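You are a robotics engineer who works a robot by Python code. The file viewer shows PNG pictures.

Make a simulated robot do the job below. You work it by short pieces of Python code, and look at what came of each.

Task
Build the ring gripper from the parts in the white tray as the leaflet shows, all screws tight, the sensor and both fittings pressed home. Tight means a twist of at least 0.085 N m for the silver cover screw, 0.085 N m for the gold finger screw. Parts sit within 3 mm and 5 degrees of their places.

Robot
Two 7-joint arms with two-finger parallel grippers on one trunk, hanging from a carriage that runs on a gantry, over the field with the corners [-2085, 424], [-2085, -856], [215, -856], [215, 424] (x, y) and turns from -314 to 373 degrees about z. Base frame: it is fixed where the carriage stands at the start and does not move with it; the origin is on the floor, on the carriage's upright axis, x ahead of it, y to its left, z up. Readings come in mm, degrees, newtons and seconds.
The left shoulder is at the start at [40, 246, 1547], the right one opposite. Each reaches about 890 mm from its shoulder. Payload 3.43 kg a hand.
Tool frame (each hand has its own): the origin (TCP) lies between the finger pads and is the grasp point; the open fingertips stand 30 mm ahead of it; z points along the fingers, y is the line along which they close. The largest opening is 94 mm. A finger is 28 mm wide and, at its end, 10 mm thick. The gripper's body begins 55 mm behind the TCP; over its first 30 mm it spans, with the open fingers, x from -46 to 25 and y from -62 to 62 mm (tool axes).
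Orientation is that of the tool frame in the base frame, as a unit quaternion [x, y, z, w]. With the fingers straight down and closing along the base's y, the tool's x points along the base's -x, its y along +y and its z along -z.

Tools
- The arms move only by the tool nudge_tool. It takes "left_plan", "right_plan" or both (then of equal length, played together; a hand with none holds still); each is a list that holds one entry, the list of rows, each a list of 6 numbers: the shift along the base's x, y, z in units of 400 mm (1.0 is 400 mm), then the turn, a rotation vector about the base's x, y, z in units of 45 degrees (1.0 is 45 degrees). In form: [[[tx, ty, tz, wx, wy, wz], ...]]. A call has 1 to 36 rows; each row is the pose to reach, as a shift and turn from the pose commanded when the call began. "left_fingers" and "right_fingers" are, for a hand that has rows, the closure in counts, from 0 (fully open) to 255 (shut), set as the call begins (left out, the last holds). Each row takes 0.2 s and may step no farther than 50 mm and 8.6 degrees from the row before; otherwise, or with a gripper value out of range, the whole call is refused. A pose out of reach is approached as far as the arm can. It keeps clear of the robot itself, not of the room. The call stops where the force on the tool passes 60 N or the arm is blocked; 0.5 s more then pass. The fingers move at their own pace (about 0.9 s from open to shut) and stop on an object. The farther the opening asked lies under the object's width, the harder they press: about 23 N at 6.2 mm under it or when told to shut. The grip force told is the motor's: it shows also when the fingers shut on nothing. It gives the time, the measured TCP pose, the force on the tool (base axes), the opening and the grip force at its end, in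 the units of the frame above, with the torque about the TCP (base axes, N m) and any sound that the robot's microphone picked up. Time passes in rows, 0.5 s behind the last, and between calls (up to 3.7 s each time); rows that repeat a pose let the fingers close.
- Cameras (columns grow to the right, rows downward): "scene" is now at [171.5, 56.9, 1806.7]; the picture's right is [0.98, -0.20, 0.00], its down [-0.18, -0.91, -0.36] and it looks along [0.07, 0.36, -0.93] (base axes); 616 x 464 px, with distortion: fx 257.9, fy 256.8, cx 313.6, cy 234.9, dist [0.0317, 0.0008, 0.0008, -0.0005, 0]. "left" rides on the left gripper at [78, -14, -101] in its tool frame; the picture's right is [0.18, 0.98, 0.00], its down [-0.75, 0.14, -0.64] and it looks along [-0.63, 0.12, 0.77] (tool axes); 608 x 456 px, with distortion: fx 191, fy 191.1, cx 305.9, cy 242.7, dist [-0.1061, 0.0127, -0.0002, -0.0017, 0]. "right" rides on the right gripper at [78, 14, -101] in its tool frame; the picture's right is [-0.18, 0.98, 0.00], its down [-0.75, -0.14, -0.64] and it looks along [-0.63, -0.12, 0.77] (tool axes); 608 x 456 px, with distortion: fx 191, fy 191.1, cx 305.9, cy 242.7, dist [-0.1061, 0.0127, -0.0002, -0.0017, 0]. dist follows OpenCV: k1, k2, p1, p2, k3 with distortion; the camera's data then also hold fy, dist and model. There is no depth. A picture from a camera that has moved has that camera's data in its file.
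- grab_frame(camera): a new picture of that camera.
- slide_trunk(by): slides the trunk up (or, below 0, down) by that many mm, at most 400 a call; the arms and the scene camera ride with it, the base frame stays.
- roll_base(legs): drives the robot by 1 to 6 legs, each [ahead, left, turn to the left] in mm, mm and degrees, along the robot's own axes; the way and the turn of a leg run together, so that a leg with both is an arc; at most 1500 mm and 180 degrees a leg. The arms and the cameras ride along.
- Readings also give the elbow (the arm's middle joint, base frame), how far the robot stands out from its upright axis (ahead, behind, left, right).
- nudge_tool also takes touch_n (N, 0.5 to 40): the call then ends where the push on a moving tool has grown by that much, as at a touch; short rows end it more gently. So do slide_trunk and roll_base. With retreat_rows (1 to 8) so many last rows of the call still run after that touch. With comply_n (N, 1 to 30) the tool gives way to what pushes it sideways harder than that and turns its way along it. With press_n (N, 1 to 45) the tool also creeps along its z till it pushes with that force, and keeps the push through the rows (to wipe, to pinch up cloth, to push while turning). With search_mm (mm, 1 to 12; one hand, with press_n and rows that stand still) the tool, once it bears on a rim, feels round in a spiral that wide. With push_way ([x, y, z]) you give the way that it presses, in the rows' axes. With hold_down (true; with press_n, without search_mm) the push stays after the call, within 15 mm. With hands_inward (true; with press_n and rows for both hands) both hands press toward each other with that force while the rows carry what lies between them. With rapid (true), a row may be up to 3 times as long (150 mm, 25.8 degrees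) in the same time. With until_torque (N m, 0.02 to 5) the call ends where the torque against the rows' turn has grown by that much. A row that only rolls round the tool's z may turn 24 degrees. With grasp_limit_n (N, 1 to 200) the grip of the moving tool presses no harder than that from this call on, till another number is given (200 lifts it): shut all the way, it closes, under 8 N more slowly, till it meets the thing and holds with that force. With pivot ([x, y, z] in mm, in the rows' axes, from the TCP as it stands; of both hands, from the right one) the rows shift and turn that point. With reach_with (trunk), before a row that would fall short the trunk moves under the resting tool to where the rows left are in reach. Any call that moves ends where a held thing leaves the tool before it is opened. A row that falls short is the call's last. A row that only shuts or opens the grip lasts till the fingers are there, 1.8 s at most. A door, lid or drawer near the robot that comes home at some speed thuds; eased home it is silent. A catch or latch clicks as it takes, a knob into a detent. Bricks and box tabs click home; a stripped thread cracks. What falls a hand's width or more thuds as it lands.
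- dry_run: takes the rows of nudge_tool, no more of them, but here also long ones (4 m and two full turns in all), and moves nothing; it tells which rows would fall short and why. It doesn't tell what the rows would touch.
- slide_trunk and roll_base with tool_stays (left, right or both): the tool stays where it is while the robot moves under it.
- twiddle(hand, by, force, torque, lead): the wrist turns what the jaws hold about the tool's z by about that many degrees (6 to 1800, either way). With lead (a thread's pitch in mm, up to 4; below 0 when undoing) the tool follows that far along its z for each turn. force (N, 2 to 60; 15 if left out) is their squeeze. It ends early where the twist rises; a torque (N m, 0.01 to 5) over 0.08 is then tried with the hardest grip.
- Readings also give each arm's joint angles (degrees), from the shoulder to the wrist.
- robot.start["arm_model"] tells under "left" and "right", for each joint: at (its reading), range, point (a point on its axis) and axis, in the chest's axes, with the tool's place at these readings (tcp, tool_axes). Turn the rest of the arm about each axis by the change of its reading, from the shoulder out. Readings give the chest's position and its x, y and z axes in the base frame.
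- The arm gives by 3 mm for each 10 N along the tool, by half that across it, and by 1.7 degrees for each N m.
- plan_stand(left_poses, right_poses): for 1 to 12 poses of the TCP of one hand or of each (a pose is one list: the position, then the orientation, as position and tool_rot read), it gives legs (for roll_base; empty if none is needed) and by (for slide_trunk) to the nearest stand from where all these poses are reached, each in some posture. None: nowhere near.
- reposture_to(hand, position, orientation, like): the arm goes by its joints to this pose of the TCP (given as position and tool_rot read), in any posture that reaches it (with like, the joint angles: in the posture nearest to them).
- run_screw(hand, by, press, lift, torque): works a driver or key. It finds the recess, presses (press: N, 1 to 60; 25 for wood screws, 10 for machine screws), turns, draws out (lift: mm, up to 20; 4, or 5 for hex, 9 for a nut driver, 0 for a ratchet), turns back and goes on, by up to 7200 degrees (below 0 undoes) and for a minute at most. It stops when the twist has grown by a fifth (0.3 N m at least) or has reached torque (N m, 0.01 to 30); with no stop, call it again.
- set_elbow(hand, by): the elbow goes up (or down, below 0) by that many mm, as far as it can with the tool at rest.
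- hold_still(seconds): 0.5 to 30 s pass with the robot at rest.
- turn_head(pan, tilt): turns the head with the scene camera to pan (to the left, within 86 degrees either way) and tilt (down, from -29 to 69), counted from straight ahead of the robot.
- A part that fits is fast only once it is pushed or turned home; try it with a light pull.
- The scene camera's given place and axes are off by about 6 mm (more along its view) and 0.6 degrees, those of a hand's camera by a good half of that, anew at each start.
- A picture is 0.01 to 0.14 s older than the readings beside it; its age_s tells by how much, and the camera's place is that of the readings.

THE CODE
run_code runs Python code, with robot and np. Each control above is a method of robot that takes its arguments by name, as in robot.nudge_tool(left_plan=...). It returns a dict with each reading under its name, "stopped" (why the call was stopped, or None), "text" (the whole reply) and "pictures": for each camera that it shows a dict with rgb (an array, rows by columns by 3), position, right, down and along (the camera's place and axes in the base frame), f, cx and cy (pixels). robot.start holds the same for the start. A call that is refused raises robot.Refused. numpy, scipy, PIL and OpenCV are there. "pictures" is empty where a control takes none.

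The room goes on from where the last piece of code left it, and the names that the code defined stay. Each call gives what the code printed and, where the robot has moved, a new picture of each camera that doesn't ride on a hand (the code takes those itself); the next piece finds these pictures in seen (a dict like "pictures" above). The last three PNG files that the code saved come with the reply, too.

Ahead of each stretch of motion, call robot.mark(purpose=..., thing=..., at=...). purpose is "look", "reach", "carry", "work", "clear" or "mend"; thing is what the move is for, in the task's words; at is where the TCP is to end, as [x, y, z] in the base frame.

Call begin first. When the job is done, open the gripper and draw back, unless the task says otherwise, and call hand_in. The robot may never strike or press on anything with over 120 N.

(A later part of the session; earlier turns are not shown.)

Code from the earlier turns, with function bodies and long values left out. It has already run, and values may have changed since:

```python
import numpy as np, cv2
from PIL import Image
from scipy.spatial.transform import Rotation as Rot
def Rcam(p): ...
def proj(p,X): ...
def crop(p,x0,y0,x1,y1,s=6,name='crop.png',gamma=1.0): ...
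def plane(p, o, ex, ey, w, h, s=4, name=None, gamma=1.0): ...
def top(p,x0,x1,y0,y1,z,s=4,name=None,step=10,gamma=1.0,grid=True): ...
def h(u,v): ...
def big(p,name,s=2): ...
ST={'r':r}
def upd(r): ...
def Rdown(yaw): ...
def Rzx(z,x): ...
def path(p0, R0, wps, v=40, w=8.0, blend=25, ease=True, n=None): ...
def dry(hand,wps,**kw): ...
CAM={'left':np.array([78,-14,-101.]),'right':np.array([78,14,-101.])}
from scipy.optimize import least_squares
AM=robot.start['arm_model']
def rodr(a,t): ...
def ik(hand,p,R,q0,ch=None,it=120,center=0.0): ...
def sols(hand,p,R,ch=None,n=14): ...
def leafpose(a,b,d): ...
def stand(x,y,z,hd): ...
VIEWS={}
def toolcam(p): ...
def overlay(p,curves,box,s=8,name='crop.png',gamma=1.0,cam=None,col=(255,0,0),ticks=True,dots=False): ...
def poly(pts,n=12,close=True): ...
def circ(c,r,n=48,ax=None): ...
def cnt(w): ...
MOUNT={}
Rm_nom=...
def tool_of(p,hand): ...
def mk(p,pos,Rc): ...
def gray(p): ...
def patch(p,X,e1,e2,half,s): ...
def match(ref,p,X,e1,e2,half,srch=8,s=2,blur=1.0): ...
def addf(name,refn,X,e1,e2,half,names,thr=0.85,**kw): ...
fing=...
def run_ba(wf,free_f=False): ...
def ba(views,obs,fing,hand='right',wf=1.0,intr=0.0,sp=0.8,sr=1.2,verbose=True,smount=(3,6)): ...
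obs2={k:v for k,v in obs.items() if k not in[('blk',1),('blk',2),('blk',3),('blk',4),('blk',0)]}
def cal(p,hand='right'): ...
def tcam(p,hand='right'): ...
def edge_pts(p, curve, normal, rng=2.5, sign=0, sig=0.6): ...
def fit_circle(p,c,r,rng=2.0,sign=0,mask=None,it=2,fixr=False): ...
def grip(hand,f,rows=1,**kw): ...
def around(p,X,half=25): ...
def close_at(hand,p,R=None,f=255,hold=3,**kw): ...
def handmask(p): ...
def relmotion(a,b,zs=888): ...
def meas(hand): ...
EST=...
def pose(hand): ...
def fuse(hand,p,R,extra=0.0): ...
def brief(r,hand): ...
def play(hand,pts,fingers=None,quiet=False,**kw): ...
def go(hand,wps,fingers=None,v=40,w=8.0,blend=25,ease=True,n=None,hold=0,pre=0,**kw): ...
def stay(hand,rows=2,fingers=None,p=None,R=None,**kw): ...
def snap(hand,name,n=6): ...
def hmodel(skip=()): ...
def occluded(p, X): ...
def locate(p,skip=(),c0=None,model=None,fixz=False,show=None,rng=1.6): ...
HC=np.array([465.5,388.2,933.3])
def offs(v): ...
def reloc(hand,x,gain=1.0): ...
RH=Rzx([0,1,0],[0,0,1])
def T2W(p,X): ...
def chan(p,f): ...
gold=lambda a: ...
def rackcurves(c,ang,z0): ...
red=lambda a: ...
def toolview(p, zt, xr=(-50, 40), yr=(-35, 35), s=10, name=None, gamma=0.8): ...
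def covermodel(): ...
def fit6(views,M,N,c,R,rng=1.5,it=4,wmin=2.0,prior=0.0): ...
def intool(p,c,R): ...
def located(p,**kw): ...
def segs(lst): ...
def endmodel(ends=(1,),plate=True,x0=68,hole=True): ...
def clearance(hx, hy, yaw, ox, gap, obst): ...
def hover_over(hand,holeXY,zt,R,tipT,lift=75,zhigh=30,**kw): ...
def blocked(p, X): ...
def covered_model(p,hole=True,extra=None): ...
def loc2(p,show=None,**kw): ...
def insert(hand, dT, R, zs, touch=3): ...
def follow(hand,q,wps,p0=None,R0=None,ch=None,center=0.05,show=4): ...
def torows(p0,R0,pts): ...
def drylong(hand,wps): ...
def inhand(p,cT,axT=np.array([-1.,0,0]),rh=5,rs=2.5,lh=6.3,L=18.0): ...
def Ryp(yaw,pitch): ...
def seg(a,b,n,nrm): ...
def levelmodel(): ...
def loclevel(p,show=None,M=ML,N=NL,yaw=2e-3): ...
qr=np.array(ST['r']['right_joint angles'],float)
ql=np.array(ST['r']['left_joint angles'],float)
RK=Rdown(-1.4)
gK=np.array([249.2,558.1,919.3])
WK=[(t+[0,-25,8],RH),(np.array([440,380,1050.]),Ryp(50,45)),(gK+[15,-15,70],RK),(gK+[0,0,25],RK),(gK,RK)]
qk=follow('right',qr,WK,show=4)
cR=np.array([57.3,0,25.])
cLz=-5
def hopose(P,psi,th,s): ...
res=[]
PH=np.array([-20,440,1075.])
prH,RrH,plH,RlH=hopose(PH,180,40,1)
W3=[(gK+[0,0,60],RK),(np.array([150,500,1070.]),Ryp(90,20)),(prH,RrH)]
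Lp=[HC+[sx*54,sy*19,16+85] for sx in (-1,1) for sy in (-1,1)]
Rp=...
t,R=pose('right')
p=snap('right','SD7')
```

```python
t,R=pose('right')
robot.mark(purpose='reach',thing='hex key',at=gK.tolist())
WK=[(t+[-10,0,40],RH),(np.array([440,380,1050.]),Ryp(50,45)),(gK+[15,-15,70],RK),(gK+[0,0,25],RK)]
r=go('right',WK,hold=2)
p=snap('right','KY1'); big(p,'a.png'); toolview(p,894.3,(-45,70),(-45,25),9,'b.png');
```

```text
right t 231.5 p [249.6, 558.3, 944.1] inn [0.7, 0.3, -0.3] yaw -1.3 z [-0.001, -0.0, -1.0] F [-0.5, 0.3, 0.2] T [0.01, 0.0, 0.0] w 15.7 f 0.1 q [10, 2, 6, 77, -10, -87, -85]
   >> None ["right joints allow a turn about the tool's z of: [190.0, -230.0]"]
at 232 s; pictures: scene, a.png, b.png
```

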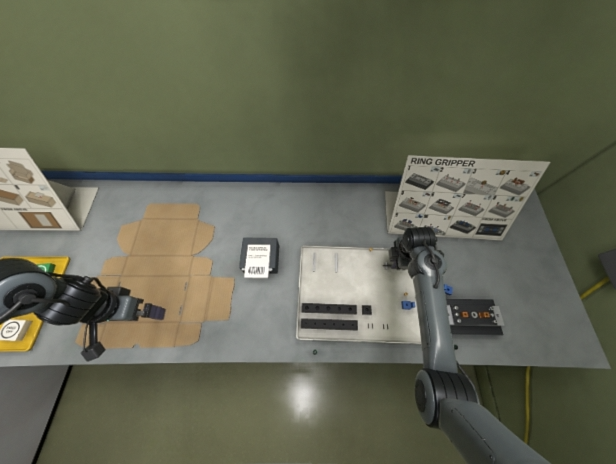

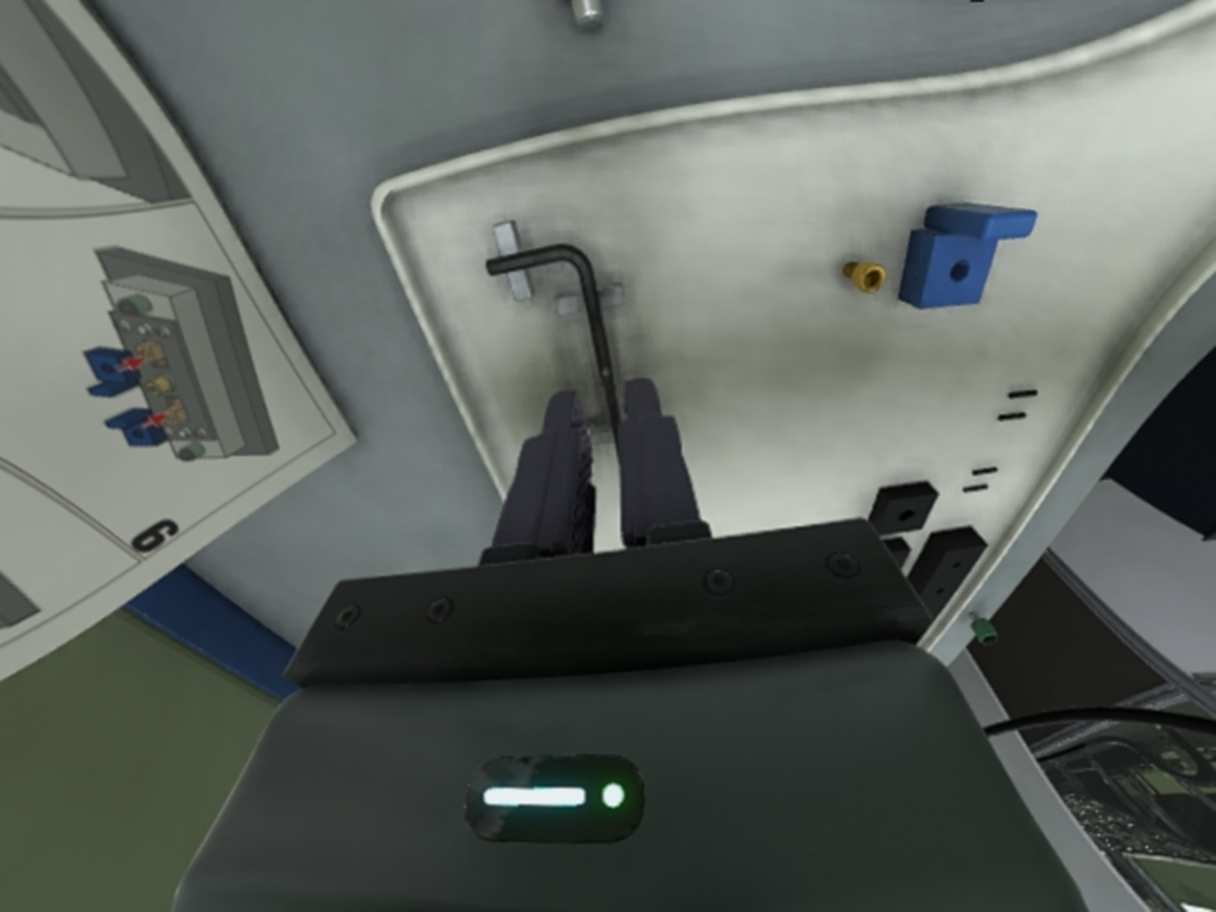

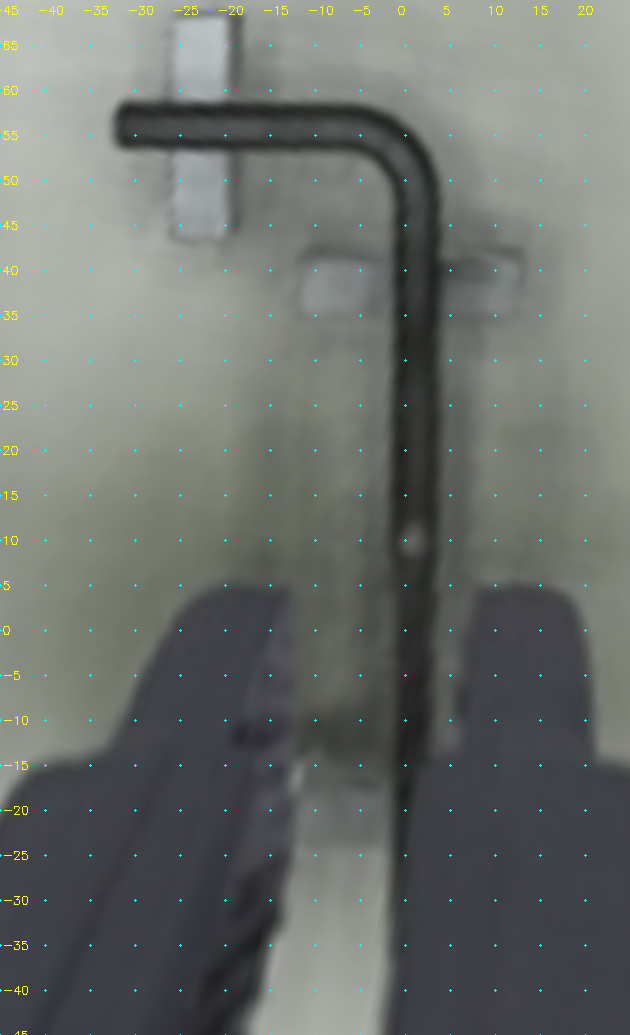

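```python
t,R=pose('right'); g=t+R.apply([-0.8,1.0,0]); g[2]=919.3
r=play('right',[(g+[0,0,d],RK) for d in (20,15,10,5,1.5,0,0)],touch_n=3)
p=snap('right','KY2'); a=toolview(p,894.3,(-25,70),(-45,25),9); KEYPOSE=(p['t'].copy(),p['R'])
if not r['stopped']:
    r=stay('right',2,fingers=255)
    p=snap('right','KY3'); b=toolview(p,894.3,(-25,70),(-45,25),9); Image.fromarray(np.hstack([a,b])).save('a.png')
    t,R=pose('right')
    W3=[(t+[0,0,60],RK),(np.array([150,500,1070.]),Ryp(90,20)),(prH,RrH)]
    dry('right',W3); follow('right',np.array(ST['r']['right_joint angles'],float),W3)
```

```text
right t 233.2 p [248.7, 556.9, 919.1] inn [-0.2, -1.2, -0.6] yaw -1.3 z [-0.001, 0.0, -1.0] F [-0.2, 0.5, -0.7] T [-0.01, 0.0, -0.01] w 15.7 f 0.0 q [11, 2, 5, 72, -10, -83, -85]
   >> None ["right joints allow a turn about the tool's z of: [160.0, -230.0]"]
right t 234.1 p [248.7, 556.7, 919.0] inn [0.0, -0.7, -0.3] yaw -1.4 z [-0.002, 0.0, -1.0] F [0.2, 0.2, -0.3] T [0.02, -0.02, -0.02] w 4.6 f 22.7 q [10, 2, 5, 72, -10, -83, -84]
   >> None ["right joints allow a turn about the tool's z of: [160.0, -230.0]"]
27 rows: every row is in reach
   0 [249. 557. 940.] [ 10.   2.   6.  77. -12. -87. -83.] e 0.0 m 25
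   4 [ 224.  543. 1002.] [  5.   2.   4.  92. -26. -93. -89.] e 0.0 m 22
   8 [ 192.  524. 1032.] [   0.    3.    0.  103.  -40.  -92. -101.] e 0.0 m 23
   12 [ 159.  505. 1062.] [  -3.    2.   -1.  112.  -52.  -90. -118.] e 0.0 m 25
   16 [ 123.  485. 1067.] [  -6.  -10.   12.  114.  -75.  -82. -140.] e 0.0 m 9
   20 [  86.  465. 1063.] [ 170.  144.  147.  122.  -75.  -38. -112.] e 255.5 m 0
   24 [  49.  445. 1058.] [ 170.  147.  147.  117.  -83.  -24. -138.] e 281.0 m 0
   26 [  40.  440. 1057.] [ 170.  147.  147.  115.  -84.  -21. -143.] e 284.8 m 0
rows 27 worst [604.7   0. ]
at 234 s; pictures: scene, a.png
```

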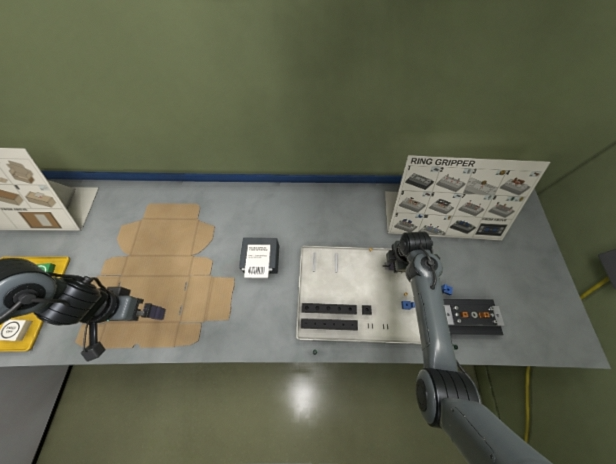

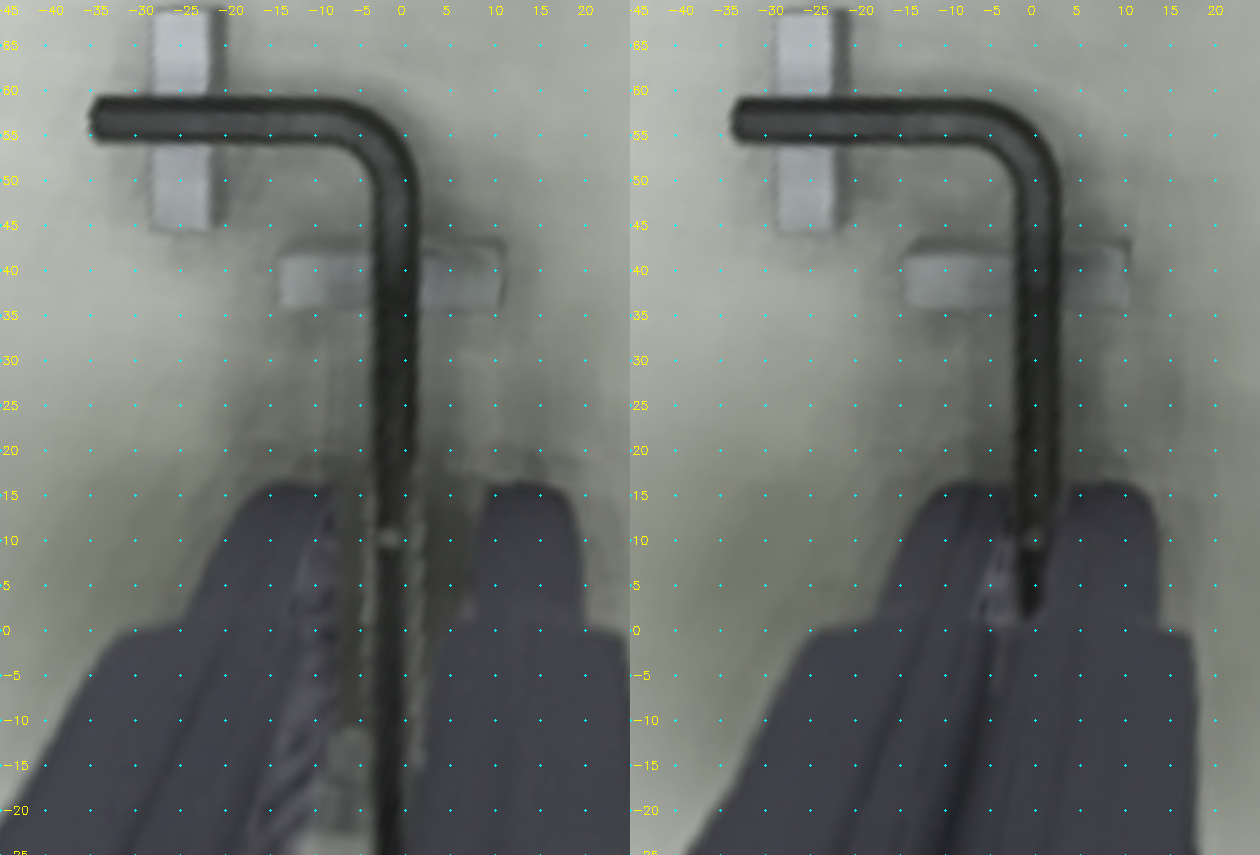

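```python
def plan2(wl,wr,hold=0,**kw):
    pl0,Rl0=pose('left'); pr0,Rr0=pose('right')
    n=max(len(path(pl0,Rl0,wl,**kw)),len(path(pr0,Rr0,wr,**kw)))
    a=path(pl0,Rl0,wl,n=n,**kw); b=path(pr0,Rr0,wr,n=n,**kw)
    return a+[a[-1]]*hold,b+[b[-1]]*hold
def play2(a,b,fl=None,fr=None,dryonly=False,**kw):
    arg={'left_plan':[torows(*pose('left'),a)],'right_plan':[torows(*pose('right'),b)]}
    if dryonly: print(len(a),robot.dry_run(**arg)['text']); return
    if fl is not None: arg['left_fingers']=int(fl)
    if fr is not None: arg['right_fingers']=int(fr)
    r=upd(robot.nudge_tool(**arg,**kw))
    for hand,e in (('left',a[-1]),('right',b[-1])):
        if r['stopped']: e=meas(hand)
        fuse(hand,e[0],e[1],30 if r['stopped'] else 0.0); brief(r,hand)
    return r
cR=np.array([56.7,0.2,24.8]); prH,RrH,plH,RlH=hopose(PH,180,40,1)
t,R=pose('right'); print(pose('left')[0],EST['left'])
W3=[(t+[0,0,60],RK),(np.array([150,500,1070.]),Ryp(90,20)),(prH,RrH)]
pre=plH-RlH.apply([0,0,50])
a,b=plan2([(pre-RlH.apply([0,0,40]),RlH),(pre,RlH)],W3,hold=2)
play2(a,b,dryonly=True)
play2(a+[(plH,RlH)],b+[b[-1]],dryonly=True)
```

```text
[-479.49  370.86 1097.38] {'p': array([-479.49,  370.86, 1097.38]), 'R': Rotation.from_matrix(array([[-0., -1., -0.],
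                            [-1.,  0.,  0.],
                            [-0.,  0., -1.]])), 'v': array([0.3, 0.3, 0.3]), 'vr': 0.5}
29 every row is in reach
30 every row is in reach
at 234 s; pictures: scene
```

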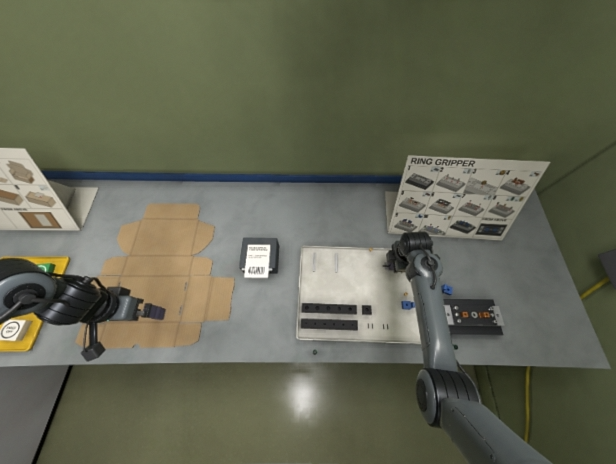

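```python
p=snap('left','L0')
robot.mark(purpose='carry',thing='hex key',at=prH.tolist())
r=play2(a,b,fl=cnt(22))
p=snap('right','HO1'); big(p,'a.png'); p=snap('left','L1'); big(p,'b.png'); big(VIEWS['L0'],'c.png')
```

```text
left t 242.7 p [-54.3, 440.2, 1104.7] inn [0.2, 0.3, 1.2] yaw -90.0 z [0.765, -0.001, -0.644] F [-0.1, -0.3, 0.3] T [-0.01, 0.0, -0.01] w 21.8 f 0.1 q [21, 35, -44, 108, -62, -12, 124]
   >> None ["left joints allow a turn about the tool's z of: [310.0, -50.0]", "right joints allow a turn about the tool's z of: [330.0, -40.0]"]
right t 242.7 p [38.9, 440.1, 1057.3] inn [-0.7, 0.5, -0.3] yaw -179.9 z [-0.643, -0.002, -0.766] F [-0.7, -0.6, -0.1] T [0.0, -0.01, 0.02] w 4.6 f 23.2 q [49, 48, -85, 108, -41, -5, -138]
   >> None ["left joints allow a turn about the tool's z of: [310.0, -50.0]", "right joints allow a turn about the tool's z of: [330.0, -40.0]"]
at 243 s; pictures: scene, a.png, b.png, c.png
```

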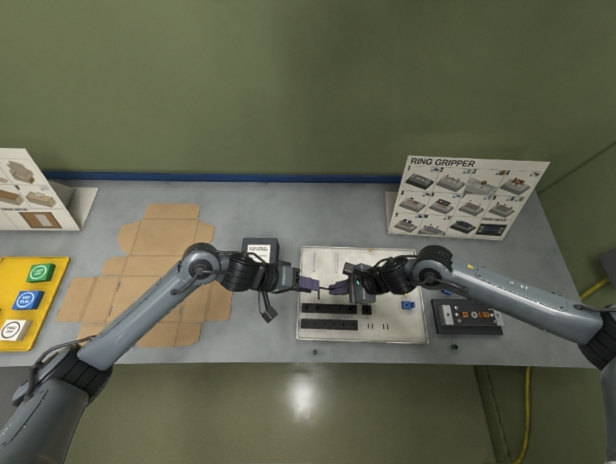

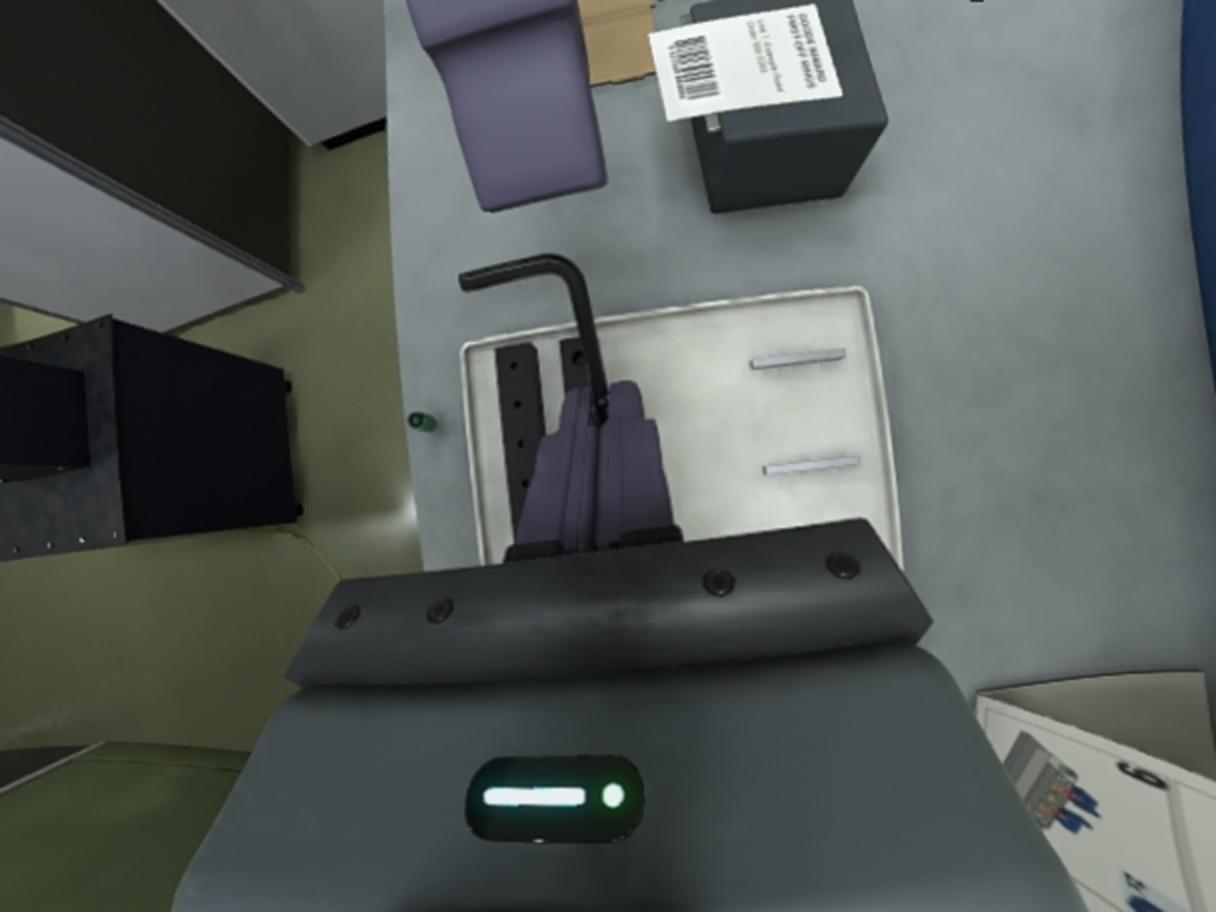

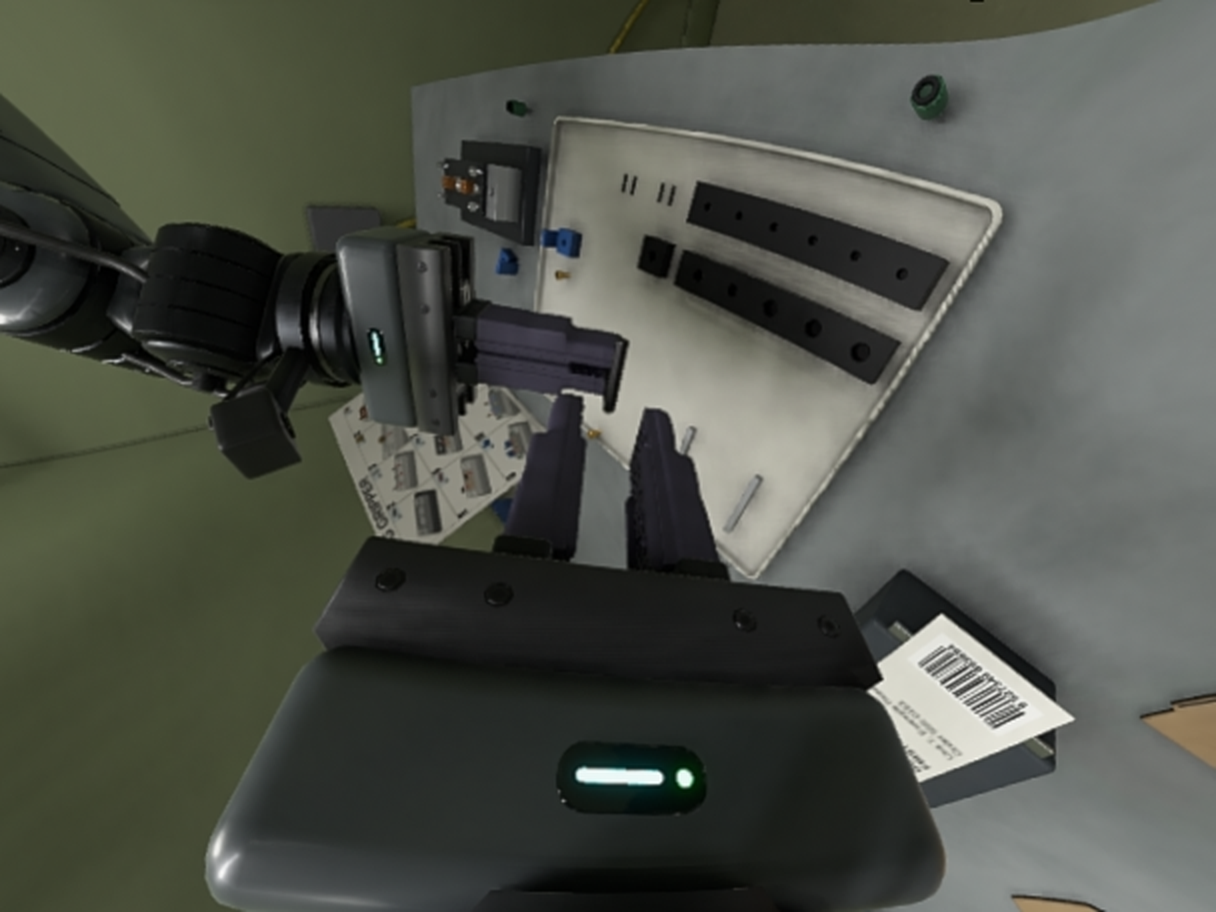

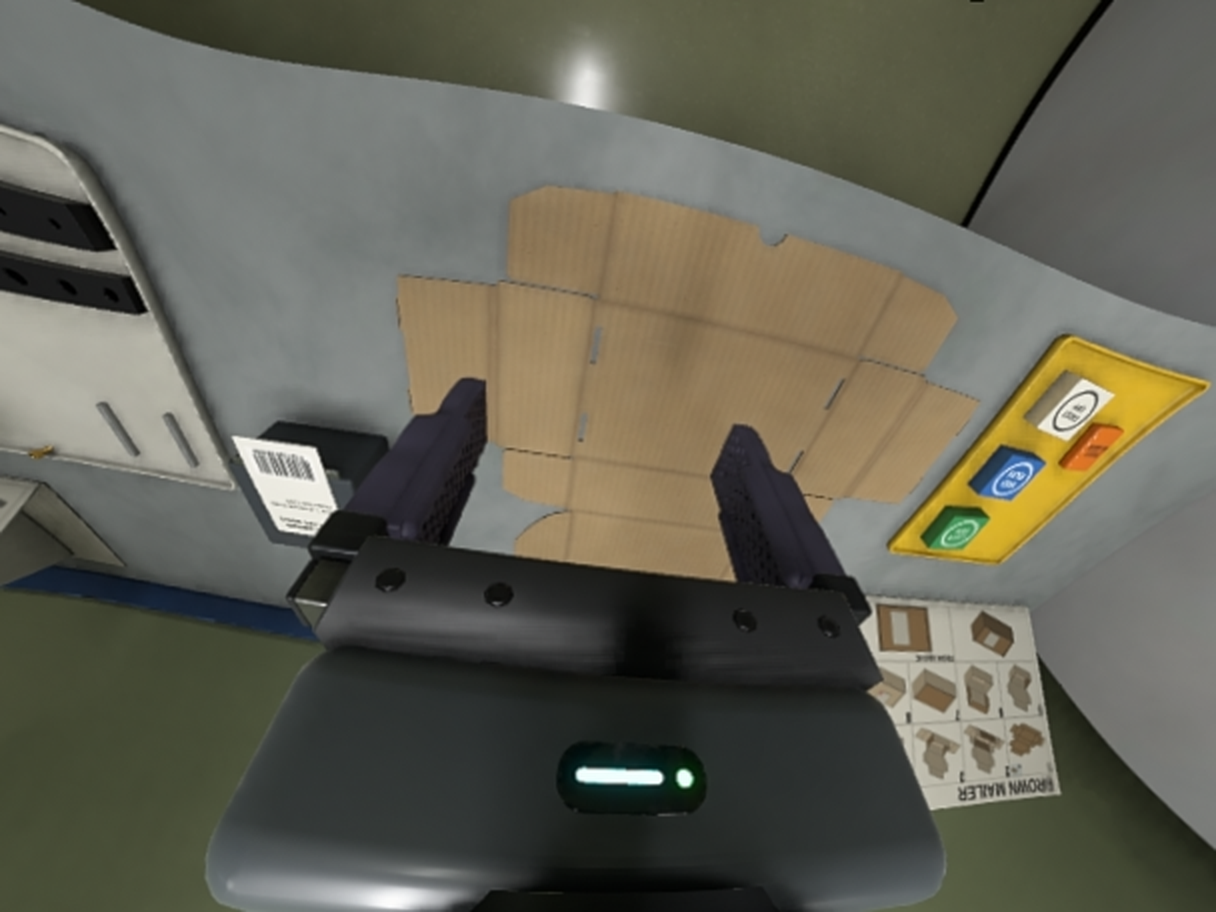

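```python
def tiles(items,half=9,s=14,cols=6,name='a.png',gamma=0.6):
    ims=[]
    for n,uv in items:
        q=VIEWS[n]; u,v=int(round(uv[0])),int(round(uv[1])); x0,y0=max(u-half,0),max(v-half,0)
        im=crop(q,x0,y0,x0+2*half+1,y0+2*half+1,s,None,gamma).copy()
        c=(np.array(uv)-[x0,y0]+.5)*s-.5; cv2.drawMarker(im,(int(c[0]),int(c[1])),(255,0,0),cv2.MARKER_CROSS,10,1)
        cv2.putText(im,'%s %.1f %.1f'%(n,uv[0],uv[1]),(3,12),0,0.42,(255,255,0),1); ims.append(im)
    while len(ims)%cols: ims.append(ims[0]*0)
    Image.fromarray(np.vstack([np.hstack(ims[i:i+cols]) for i in range(0,len(ims),cols)])).save(name)
GR=[h(348,616),h(440,609),h(719,581),h(843,565),h(613,795),h(534,796)]
GL=[h(390,579),h(498,594),h(744,620),h(828,626),h(685,778),h(619,776)]
cl=VIEWS['L0']; Rt=cl['R']
FL=[('L0',94.1,1,-1,h(487,380)),('L0',94.1,1,1,h(733,424)),('L0',94.1,-1,-1,h(487,441)),('L0',94.1,-1,1,h(711,475)),('L1',21.8,1,-1,h(584,396)),('L1',21.8,1,1,h(644,408))]
tiles([('HO1',u) for u in GR]+[('L1',u) for u in GL]+[(f[0],f[4]) for f in FL])
for f in FL: print(f[4],proj(VIEWS[f[0]],VIEWS[f[0]]['t']+VIEWS[f[0]]['R'].apply([14*f[2],f[3]*f[1]/2,30])))
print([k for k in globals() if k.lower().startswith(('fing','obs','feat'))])
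```

```text
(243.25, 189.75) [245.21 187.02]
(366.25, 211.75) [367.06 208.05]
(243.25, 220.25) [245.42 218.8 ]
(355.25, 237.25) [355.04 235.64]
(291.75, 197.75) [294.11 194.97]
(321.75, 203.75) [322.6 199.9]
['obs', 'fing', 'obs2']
at 243 s; pictures: a.png
```

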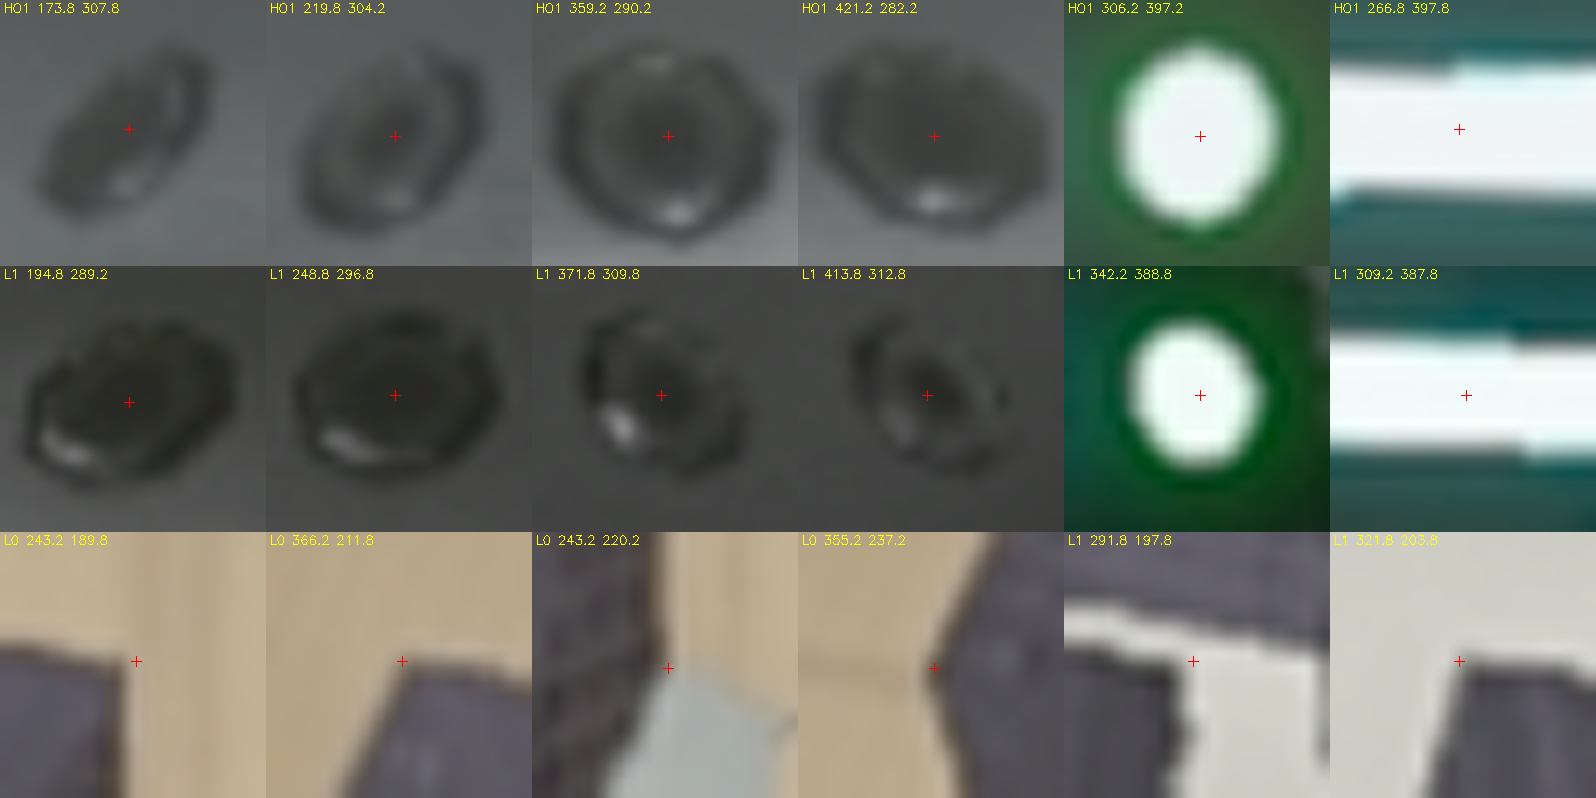

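```python
print(fing); print(list(obs2.keys()))
GR=np.array([(173.5,308.0),(219.5,304.7),(359.0,290.6),(421.1,282.2),(306.1,397.2)]); GL=np.array([(194.9,289.3),(248.9,296.8),(372.0,309.8),(414.0,312.7),(342.0,388.9)])
FLo=[(94.1,1,-1,(242.4,190.0)),(94.1,1,1,(366.4,211.8)),(94.1,-1,-1,(243.2,220.4)),(94.1,-1,1,(354.6,237.6)),(21.8,1,-1,(291.3,197.9)),(21.8,1,1,(321.9,203.7))]
bR=VIEWS['HO1']['raw']; bL=VIEWS['L1']['raw']
cRt=mk(bR,MOUNT['right'][0],MOUNT['right'][1])
def camL(x): return mk(bL,CAM['left']+x[:3],Rm_nom['left']@Rot.from_rotvec(x[3:6]*1e-3).as_matrix())
def resL(x):
    xs,y1,y2,zs,lx,ly,lz,g=x[6:14]; P=np.array([[xs,-y1,zs],[xs,-y2,zs],[xs,y2,zs],[xs,y1,zs],[lx,ly,lz]]); c=camL(x)
    out=[((proj(cRt,P)-GR)/0.3).ravel(),((proj(c,P)-GL)/0.3).ravel(),x[:3]/4,x[3:6]/8]
    for w,sx,sy,uv in FLo: out.append((proj(c,[sx*14,sy*(w+g)/2,30])-uv)/0.4)
    for w,sx,sy,uv in fing: out.append((proj(cRt,[sx*14,sy*(w+g)/2,30])-uv)/0.4)
    return np.concatenate(out)
s=least_squares(resL,np.r_[np.zeros(6),20,45,25,-60,25,8,-100,0]); print(s.x,s.cost); print(s.fun.round(1)); print(np.sqrt(np.diag(np.linalg.inv(s.jac.T@s.jac))))
c=camL(s.x); MOUNT['left']=(c['position'],Rcam(c))
def resnap(n):
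    q=VIEWS[n]; mo=MOUNT[q['raw']['hand']]; Rt=q['R'].as_matrix(); w=mk(q['raw'],q['t']+Rt@mo[0],Rt@mo[1]); w['t']=q['t'];w['R']=q['R'];w['raw']=q['raw']; VIEWS[n]=w; return w
resnap('L0');resnap('L1')
a=top(VIEWS['L1'],-90,170,330,440,898,s=5,gamma=0.5); b=top(VIEWS['HO1'],-90,170,330,440,898,s=5,gamma=0.5)
Image.fromarray(np.vstack([a,b])).save('a.png')
```

```text
[(94.1, 1, -1, (237.2, 204.0)), (94.1, -1, -1, (249.4, 232.7)), (94.1, 1, 1, (367.5, 181.3)), (94.1, -1, 1, (367.8, 214.7)), (30.3, 1, -1, (278.2, 196.1)), (30.3, 1, 1, (321.6, 188.2))]
[('lf', 30, 95), ('lf', 65, 95), ('lf', 65, 130), ('lf', 65, 165), ('lf', 65, 200), ('lf', 100, 95), ('lf', 100, 130), ('lf', 100, 165), ('lf', 100, 200), ('lf', 135, 95), ('lf', 135, 130), ('lf', 170, 95), ('lf', 170, 130), ('lf', 170, 235), ('lf', 170, 270), ('lf', 205, 95), ('lf', 205, 130), ('lf', 205, 165), ('lf', 205, 235), ('lf', 205, 270), ('lf', 240, 60), ('lf', 240, 95), ('lf', 240, 130), ('lf', 240, 165), ('lf', 240, 200), ('lf', 240, 235), ('lf', 275, 60), ('lf', 275, 95), ('lf', 275, 200), ('lf', 275, 235), ('lf', 275, 270), ('lf', 310, 25), ('lf', 310, 60), ('lf', 310, 95), ('lf', 310, 270), ('lf', 345, 60), ('lf', 345, 95), ('lf', 345, 130), ('lf', 380, 60), ('lf', 380, 95), ('lf', 380, 130), ('lf', 380, 200), ('mk', 0), ('mk', 1), ('mk', 2), ('mk', 3), ('blk', 5), ('blk', 6), ('blk', 7), ('blk', 8), ('blk', 9), ('blk', 10), ('blk', 11), ('blk', 12), ('hs', 0), ('hs', 1), ('hs', 2), ('hs', 3), ('hs', 4), ('hs', 5), ('hs', 6), ('hs', 7)]
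[  2.36   0.55   0.67  -0.22   1.99  -4.28  24.16  39.67  21.79 -64.31  25.53   6.56 -89.55   2.05] 15.034395386147487
[ 0.1  0.3 -0.2  0.4  0.2 -0.4 -0.4 -0.7  0.   0.4 -0.6  0.4  0.4  0.3  0.  -0.3 -0.2  0.2 -0.  -0.5  0.6  0.1  0.2 -0.   0.2 -0.5  0.7 -0.8  0.1 -1.1 -0.4
  1.5 -0.5  2.1  0.1 -0.4  1.1 -1.3 -0.8 -1.5  1.9 -0.  -0.1 -1.1 -1.7  0.1 -1.1 -0.8  1.4 -0.3]
[0.18 0.21 0.1  1.69 1.98 1.6  0.16 0.13 0.08 0.11 0.28 0.06 0.07 0.18]
at 243 s; pictures: a.png
```

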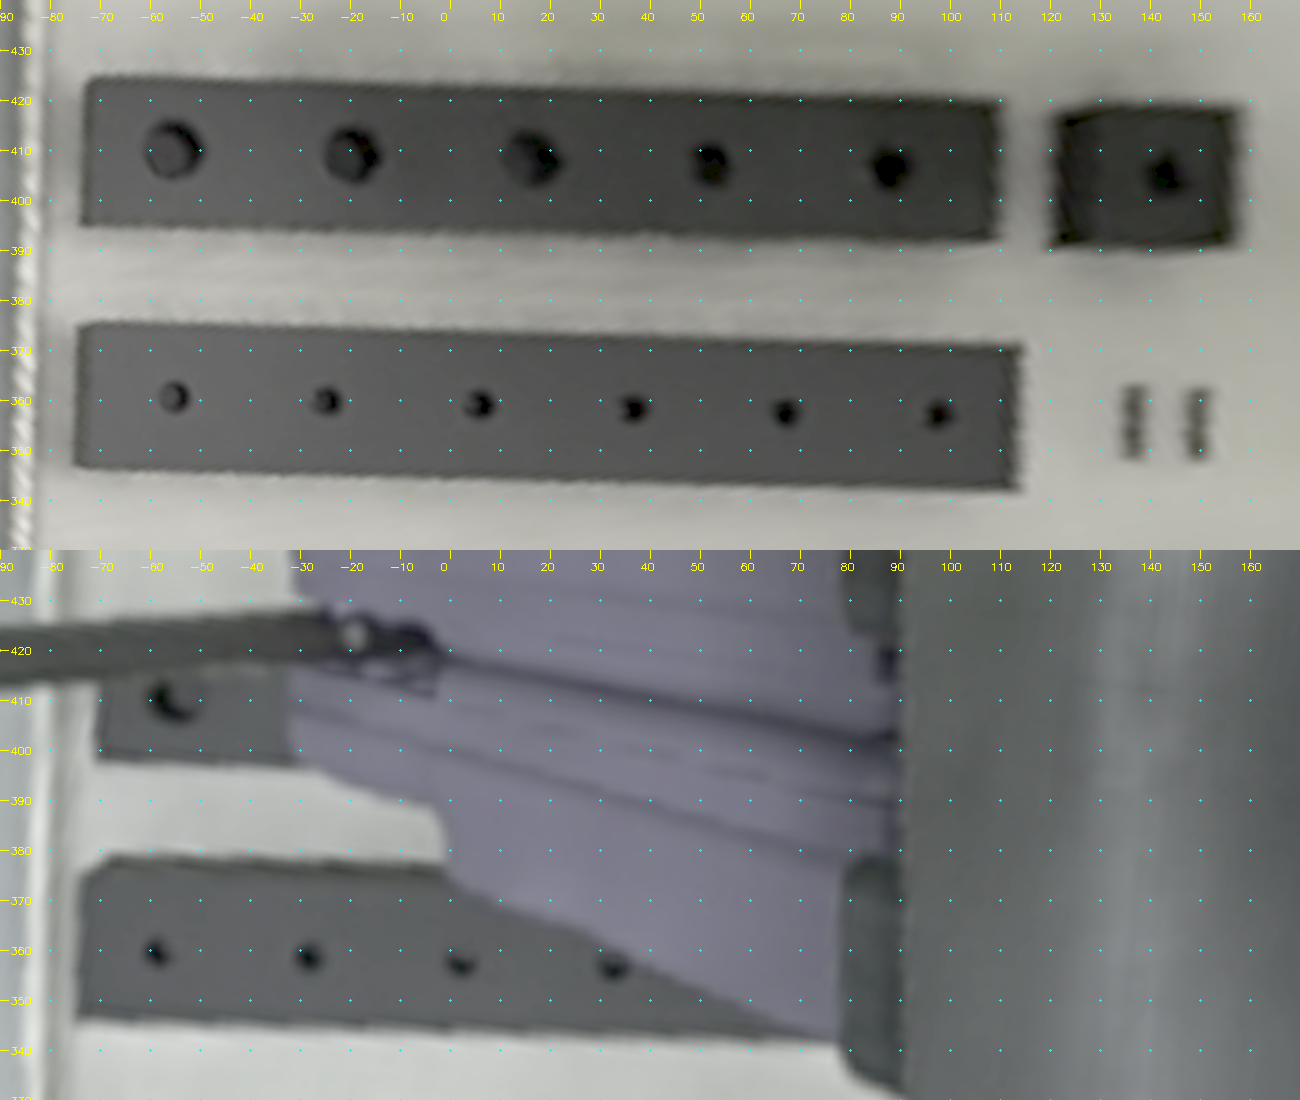

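```python
def keycurve(c,eL,eS,LL=94.0,LS=33.7,rb=8):
    a=np.linspace(0,np.pi/2,8)[:,None]
    return np.concatenate([np.linspace(c+eL*LL,c+eL*rb,40),c+rb*(eL+eS)-rb*(np.cos(a)*eS+np.sin(a)*eL),np.linspace(c+eS*rb,c+eS*LS,14)])
def fingermodel(t,R,w,g=2.0,th=9.0):
    out=[]
    for s in (-1,1):
        y0=s*(w+g)/2; y1=s*((w+g)/2+th)
        out.append(t+R.apply(poly([(14,y0,0),(14,y0,30),(-14,y0,30),(-14,y0,0)],close=False)))
        out.append(t+R.apply(poly([(14,y1,8),(14,y1,30),(-14,y1,30),(-14,y1,8)],close=False)))
    return out
pR,pL=VIEWS['HO1'],VIEWS['L1']
kc=pR['t']+pR['R'].apply(cR); eL=pR['R'].apply([-1,0,0]); eS=pR['R'].apply([0,-1,0])
K=keycurve(kc,eL,eS)
a=overlay(pR,[K]+fingermodel(pL['t'],pL['R'],21.8),(205,20,335,220),5,None,0.7,dots=True)
b=overlay(pL,[K]+fingermodel(pR['t'],pR['R'],4.6),(260,140,340,240),10,None,0.6,dots=True)
Image.fromarray(np.hstack([a,b])).save('a.png')
print('key corner in left tool',pL['R'].inv().apply(kc-pL['t']),pL['R'].inv().apply(eL),pL['R'].inv().apply(eS))
```

```text
key corner in left tool [-0.07  1.03 45.16] [-0. -0.  1.] [ 1. -0.  0.]
at 243 s; pictures: a.png
```

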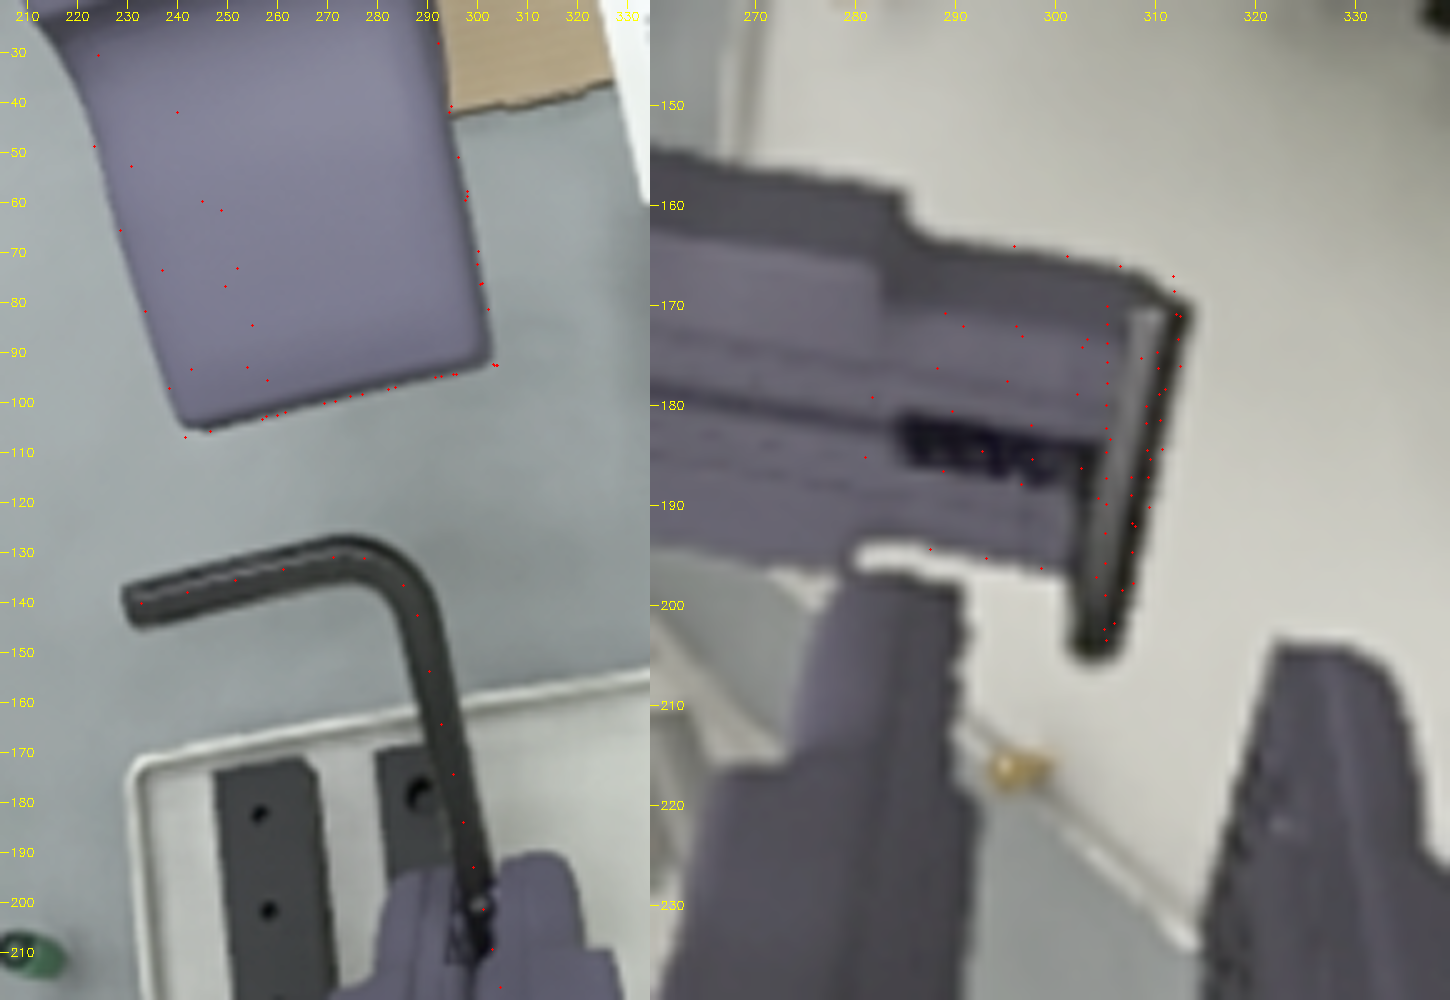

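```python
t,R=pose('left'); gl=t+R.apply([0,0.3,50.2])
robot.mark(purpose='reach',thing='hex key',at=gl.tolist())
r=play('left',[(gl-R.apply([0,0,d]),R) for d in (45,40,35,30,25,20,15,10,5,1.5,0,0)],touch_n=4)
pR=snap('right','HO2'); pL=snap('left','L2')
def hoshow(pR,pL,wl,wr,K=None):
    if K is None: K=keycurve(pR['t']+pR['R'].apply(cR),pR['R'].apply([-1,0,0]),pR['R'].apply([0,-1,0]))
    a=overlay(pR,[K]+fingermodel(pL['t'],pL['R'],wl),(215,100,335,220),8,None,0.7,dots=True)
    b=overlay(pL,[K]+fingermodel(pR['t'],pR['R'],wr),(270,150,340,270),8,None,0.6,dots=True)
    Image.fromarray(np.hstack([a,b])).save('a.png')
hoshow(pR,pL,21.8,4.6)
print('key corner in left tool',pL['R'].inv().apply(pR['t']+pR['R'].apply(cR)-pL['t']))
toolplane=lambda p,z,xr,yr,s,g=0.7: plane(p,p['t']+p['R'].apply([xr[1],yr[0],z]),p['R'].apply([0,1,0]),p['R'].apply([-1,0,0]),yr[1]-yr[0],xr[1]-xr[0],s,None,g)
```

```text
left t 245.3 p [-15.9, 440.3, 1071.8] inn [0.6, 0.4, -1.0] yaw -90.1 z [0.765, -0.002, -0.644] F [0.5, 0.9, -0.1] T [0.01, 0.0, 0.03] w 21.8 f 0.1 q [21, 29, -47, 102, -58, -15, 119]
   >> None ["left joints allow a turn about the tool's z of: [330.0, -60.0]"]
key corner in left tool [ 0.08  0.57 -5.46]
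at 245 s; pictures: scene, a.png
```

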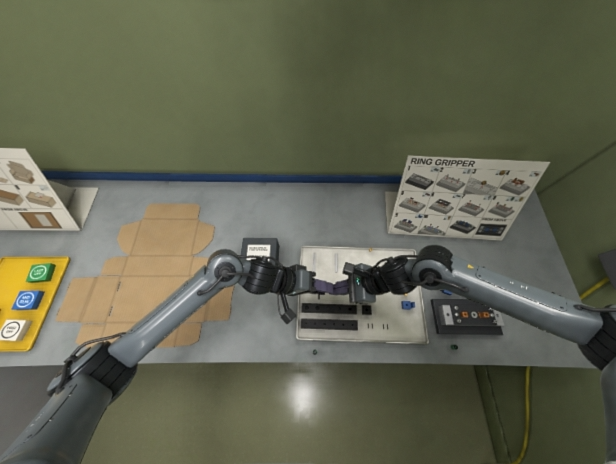

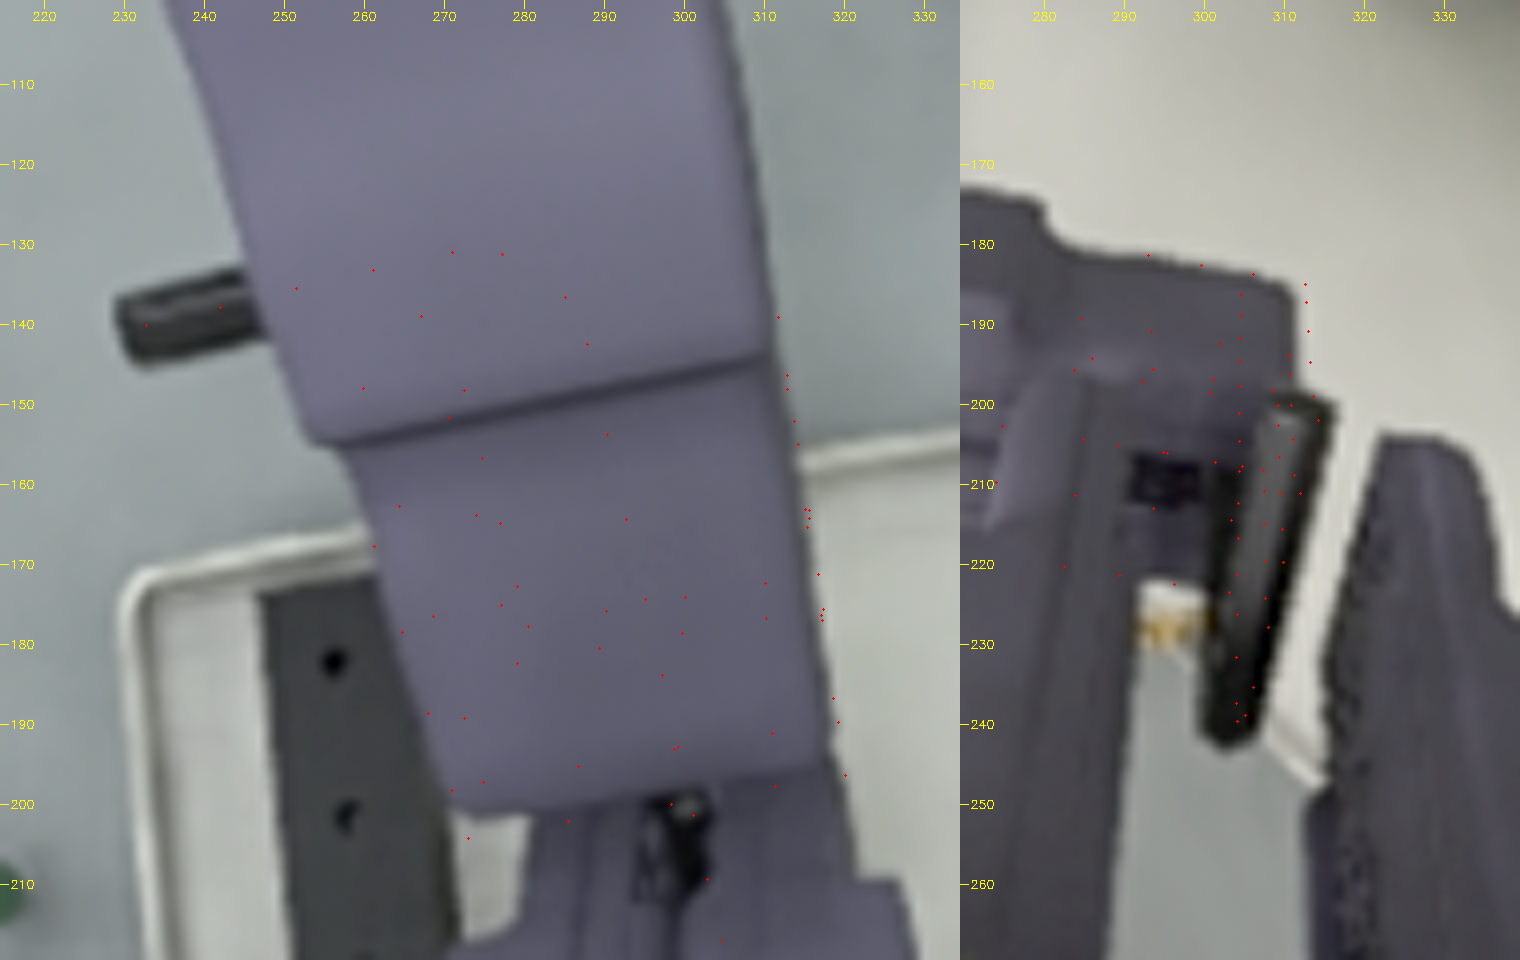

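```python
t,R=pose('left'); gl=t+R.apply([-0.6,0,0])
r=play('left',[(gl,R)]*4,fingers=255,grasp_limit_n=200)
print(r['right_wrist_force'],r['right_torque'],r['right_grip_width'])
pR=snap('right','HO3'); pL=snap('left','L3'); hoshow(pR,pL,r['left_grip_width'],4.6)
```

```text
left t 246.7 p [-15.8, 440.8, 1071.6] inn [0.3, -0.3, -0.6] yaw -90.1 z [0.765, -0.002, -0.644] F [-0.1, 0.8, -0.3] T [0.0, 0.01, 0.02] w 8.4 f 23.0 q [21, 29, -47, 102, -58, -15, 119]
   >> None ["left joints allow a turn about the tool's z of: [330.0, -60.0]"]
[0.3, -0.6, -0.6] [0.0, 0.0, 0.01] 4.6
at 247 s; pictures: scene, a.png
```

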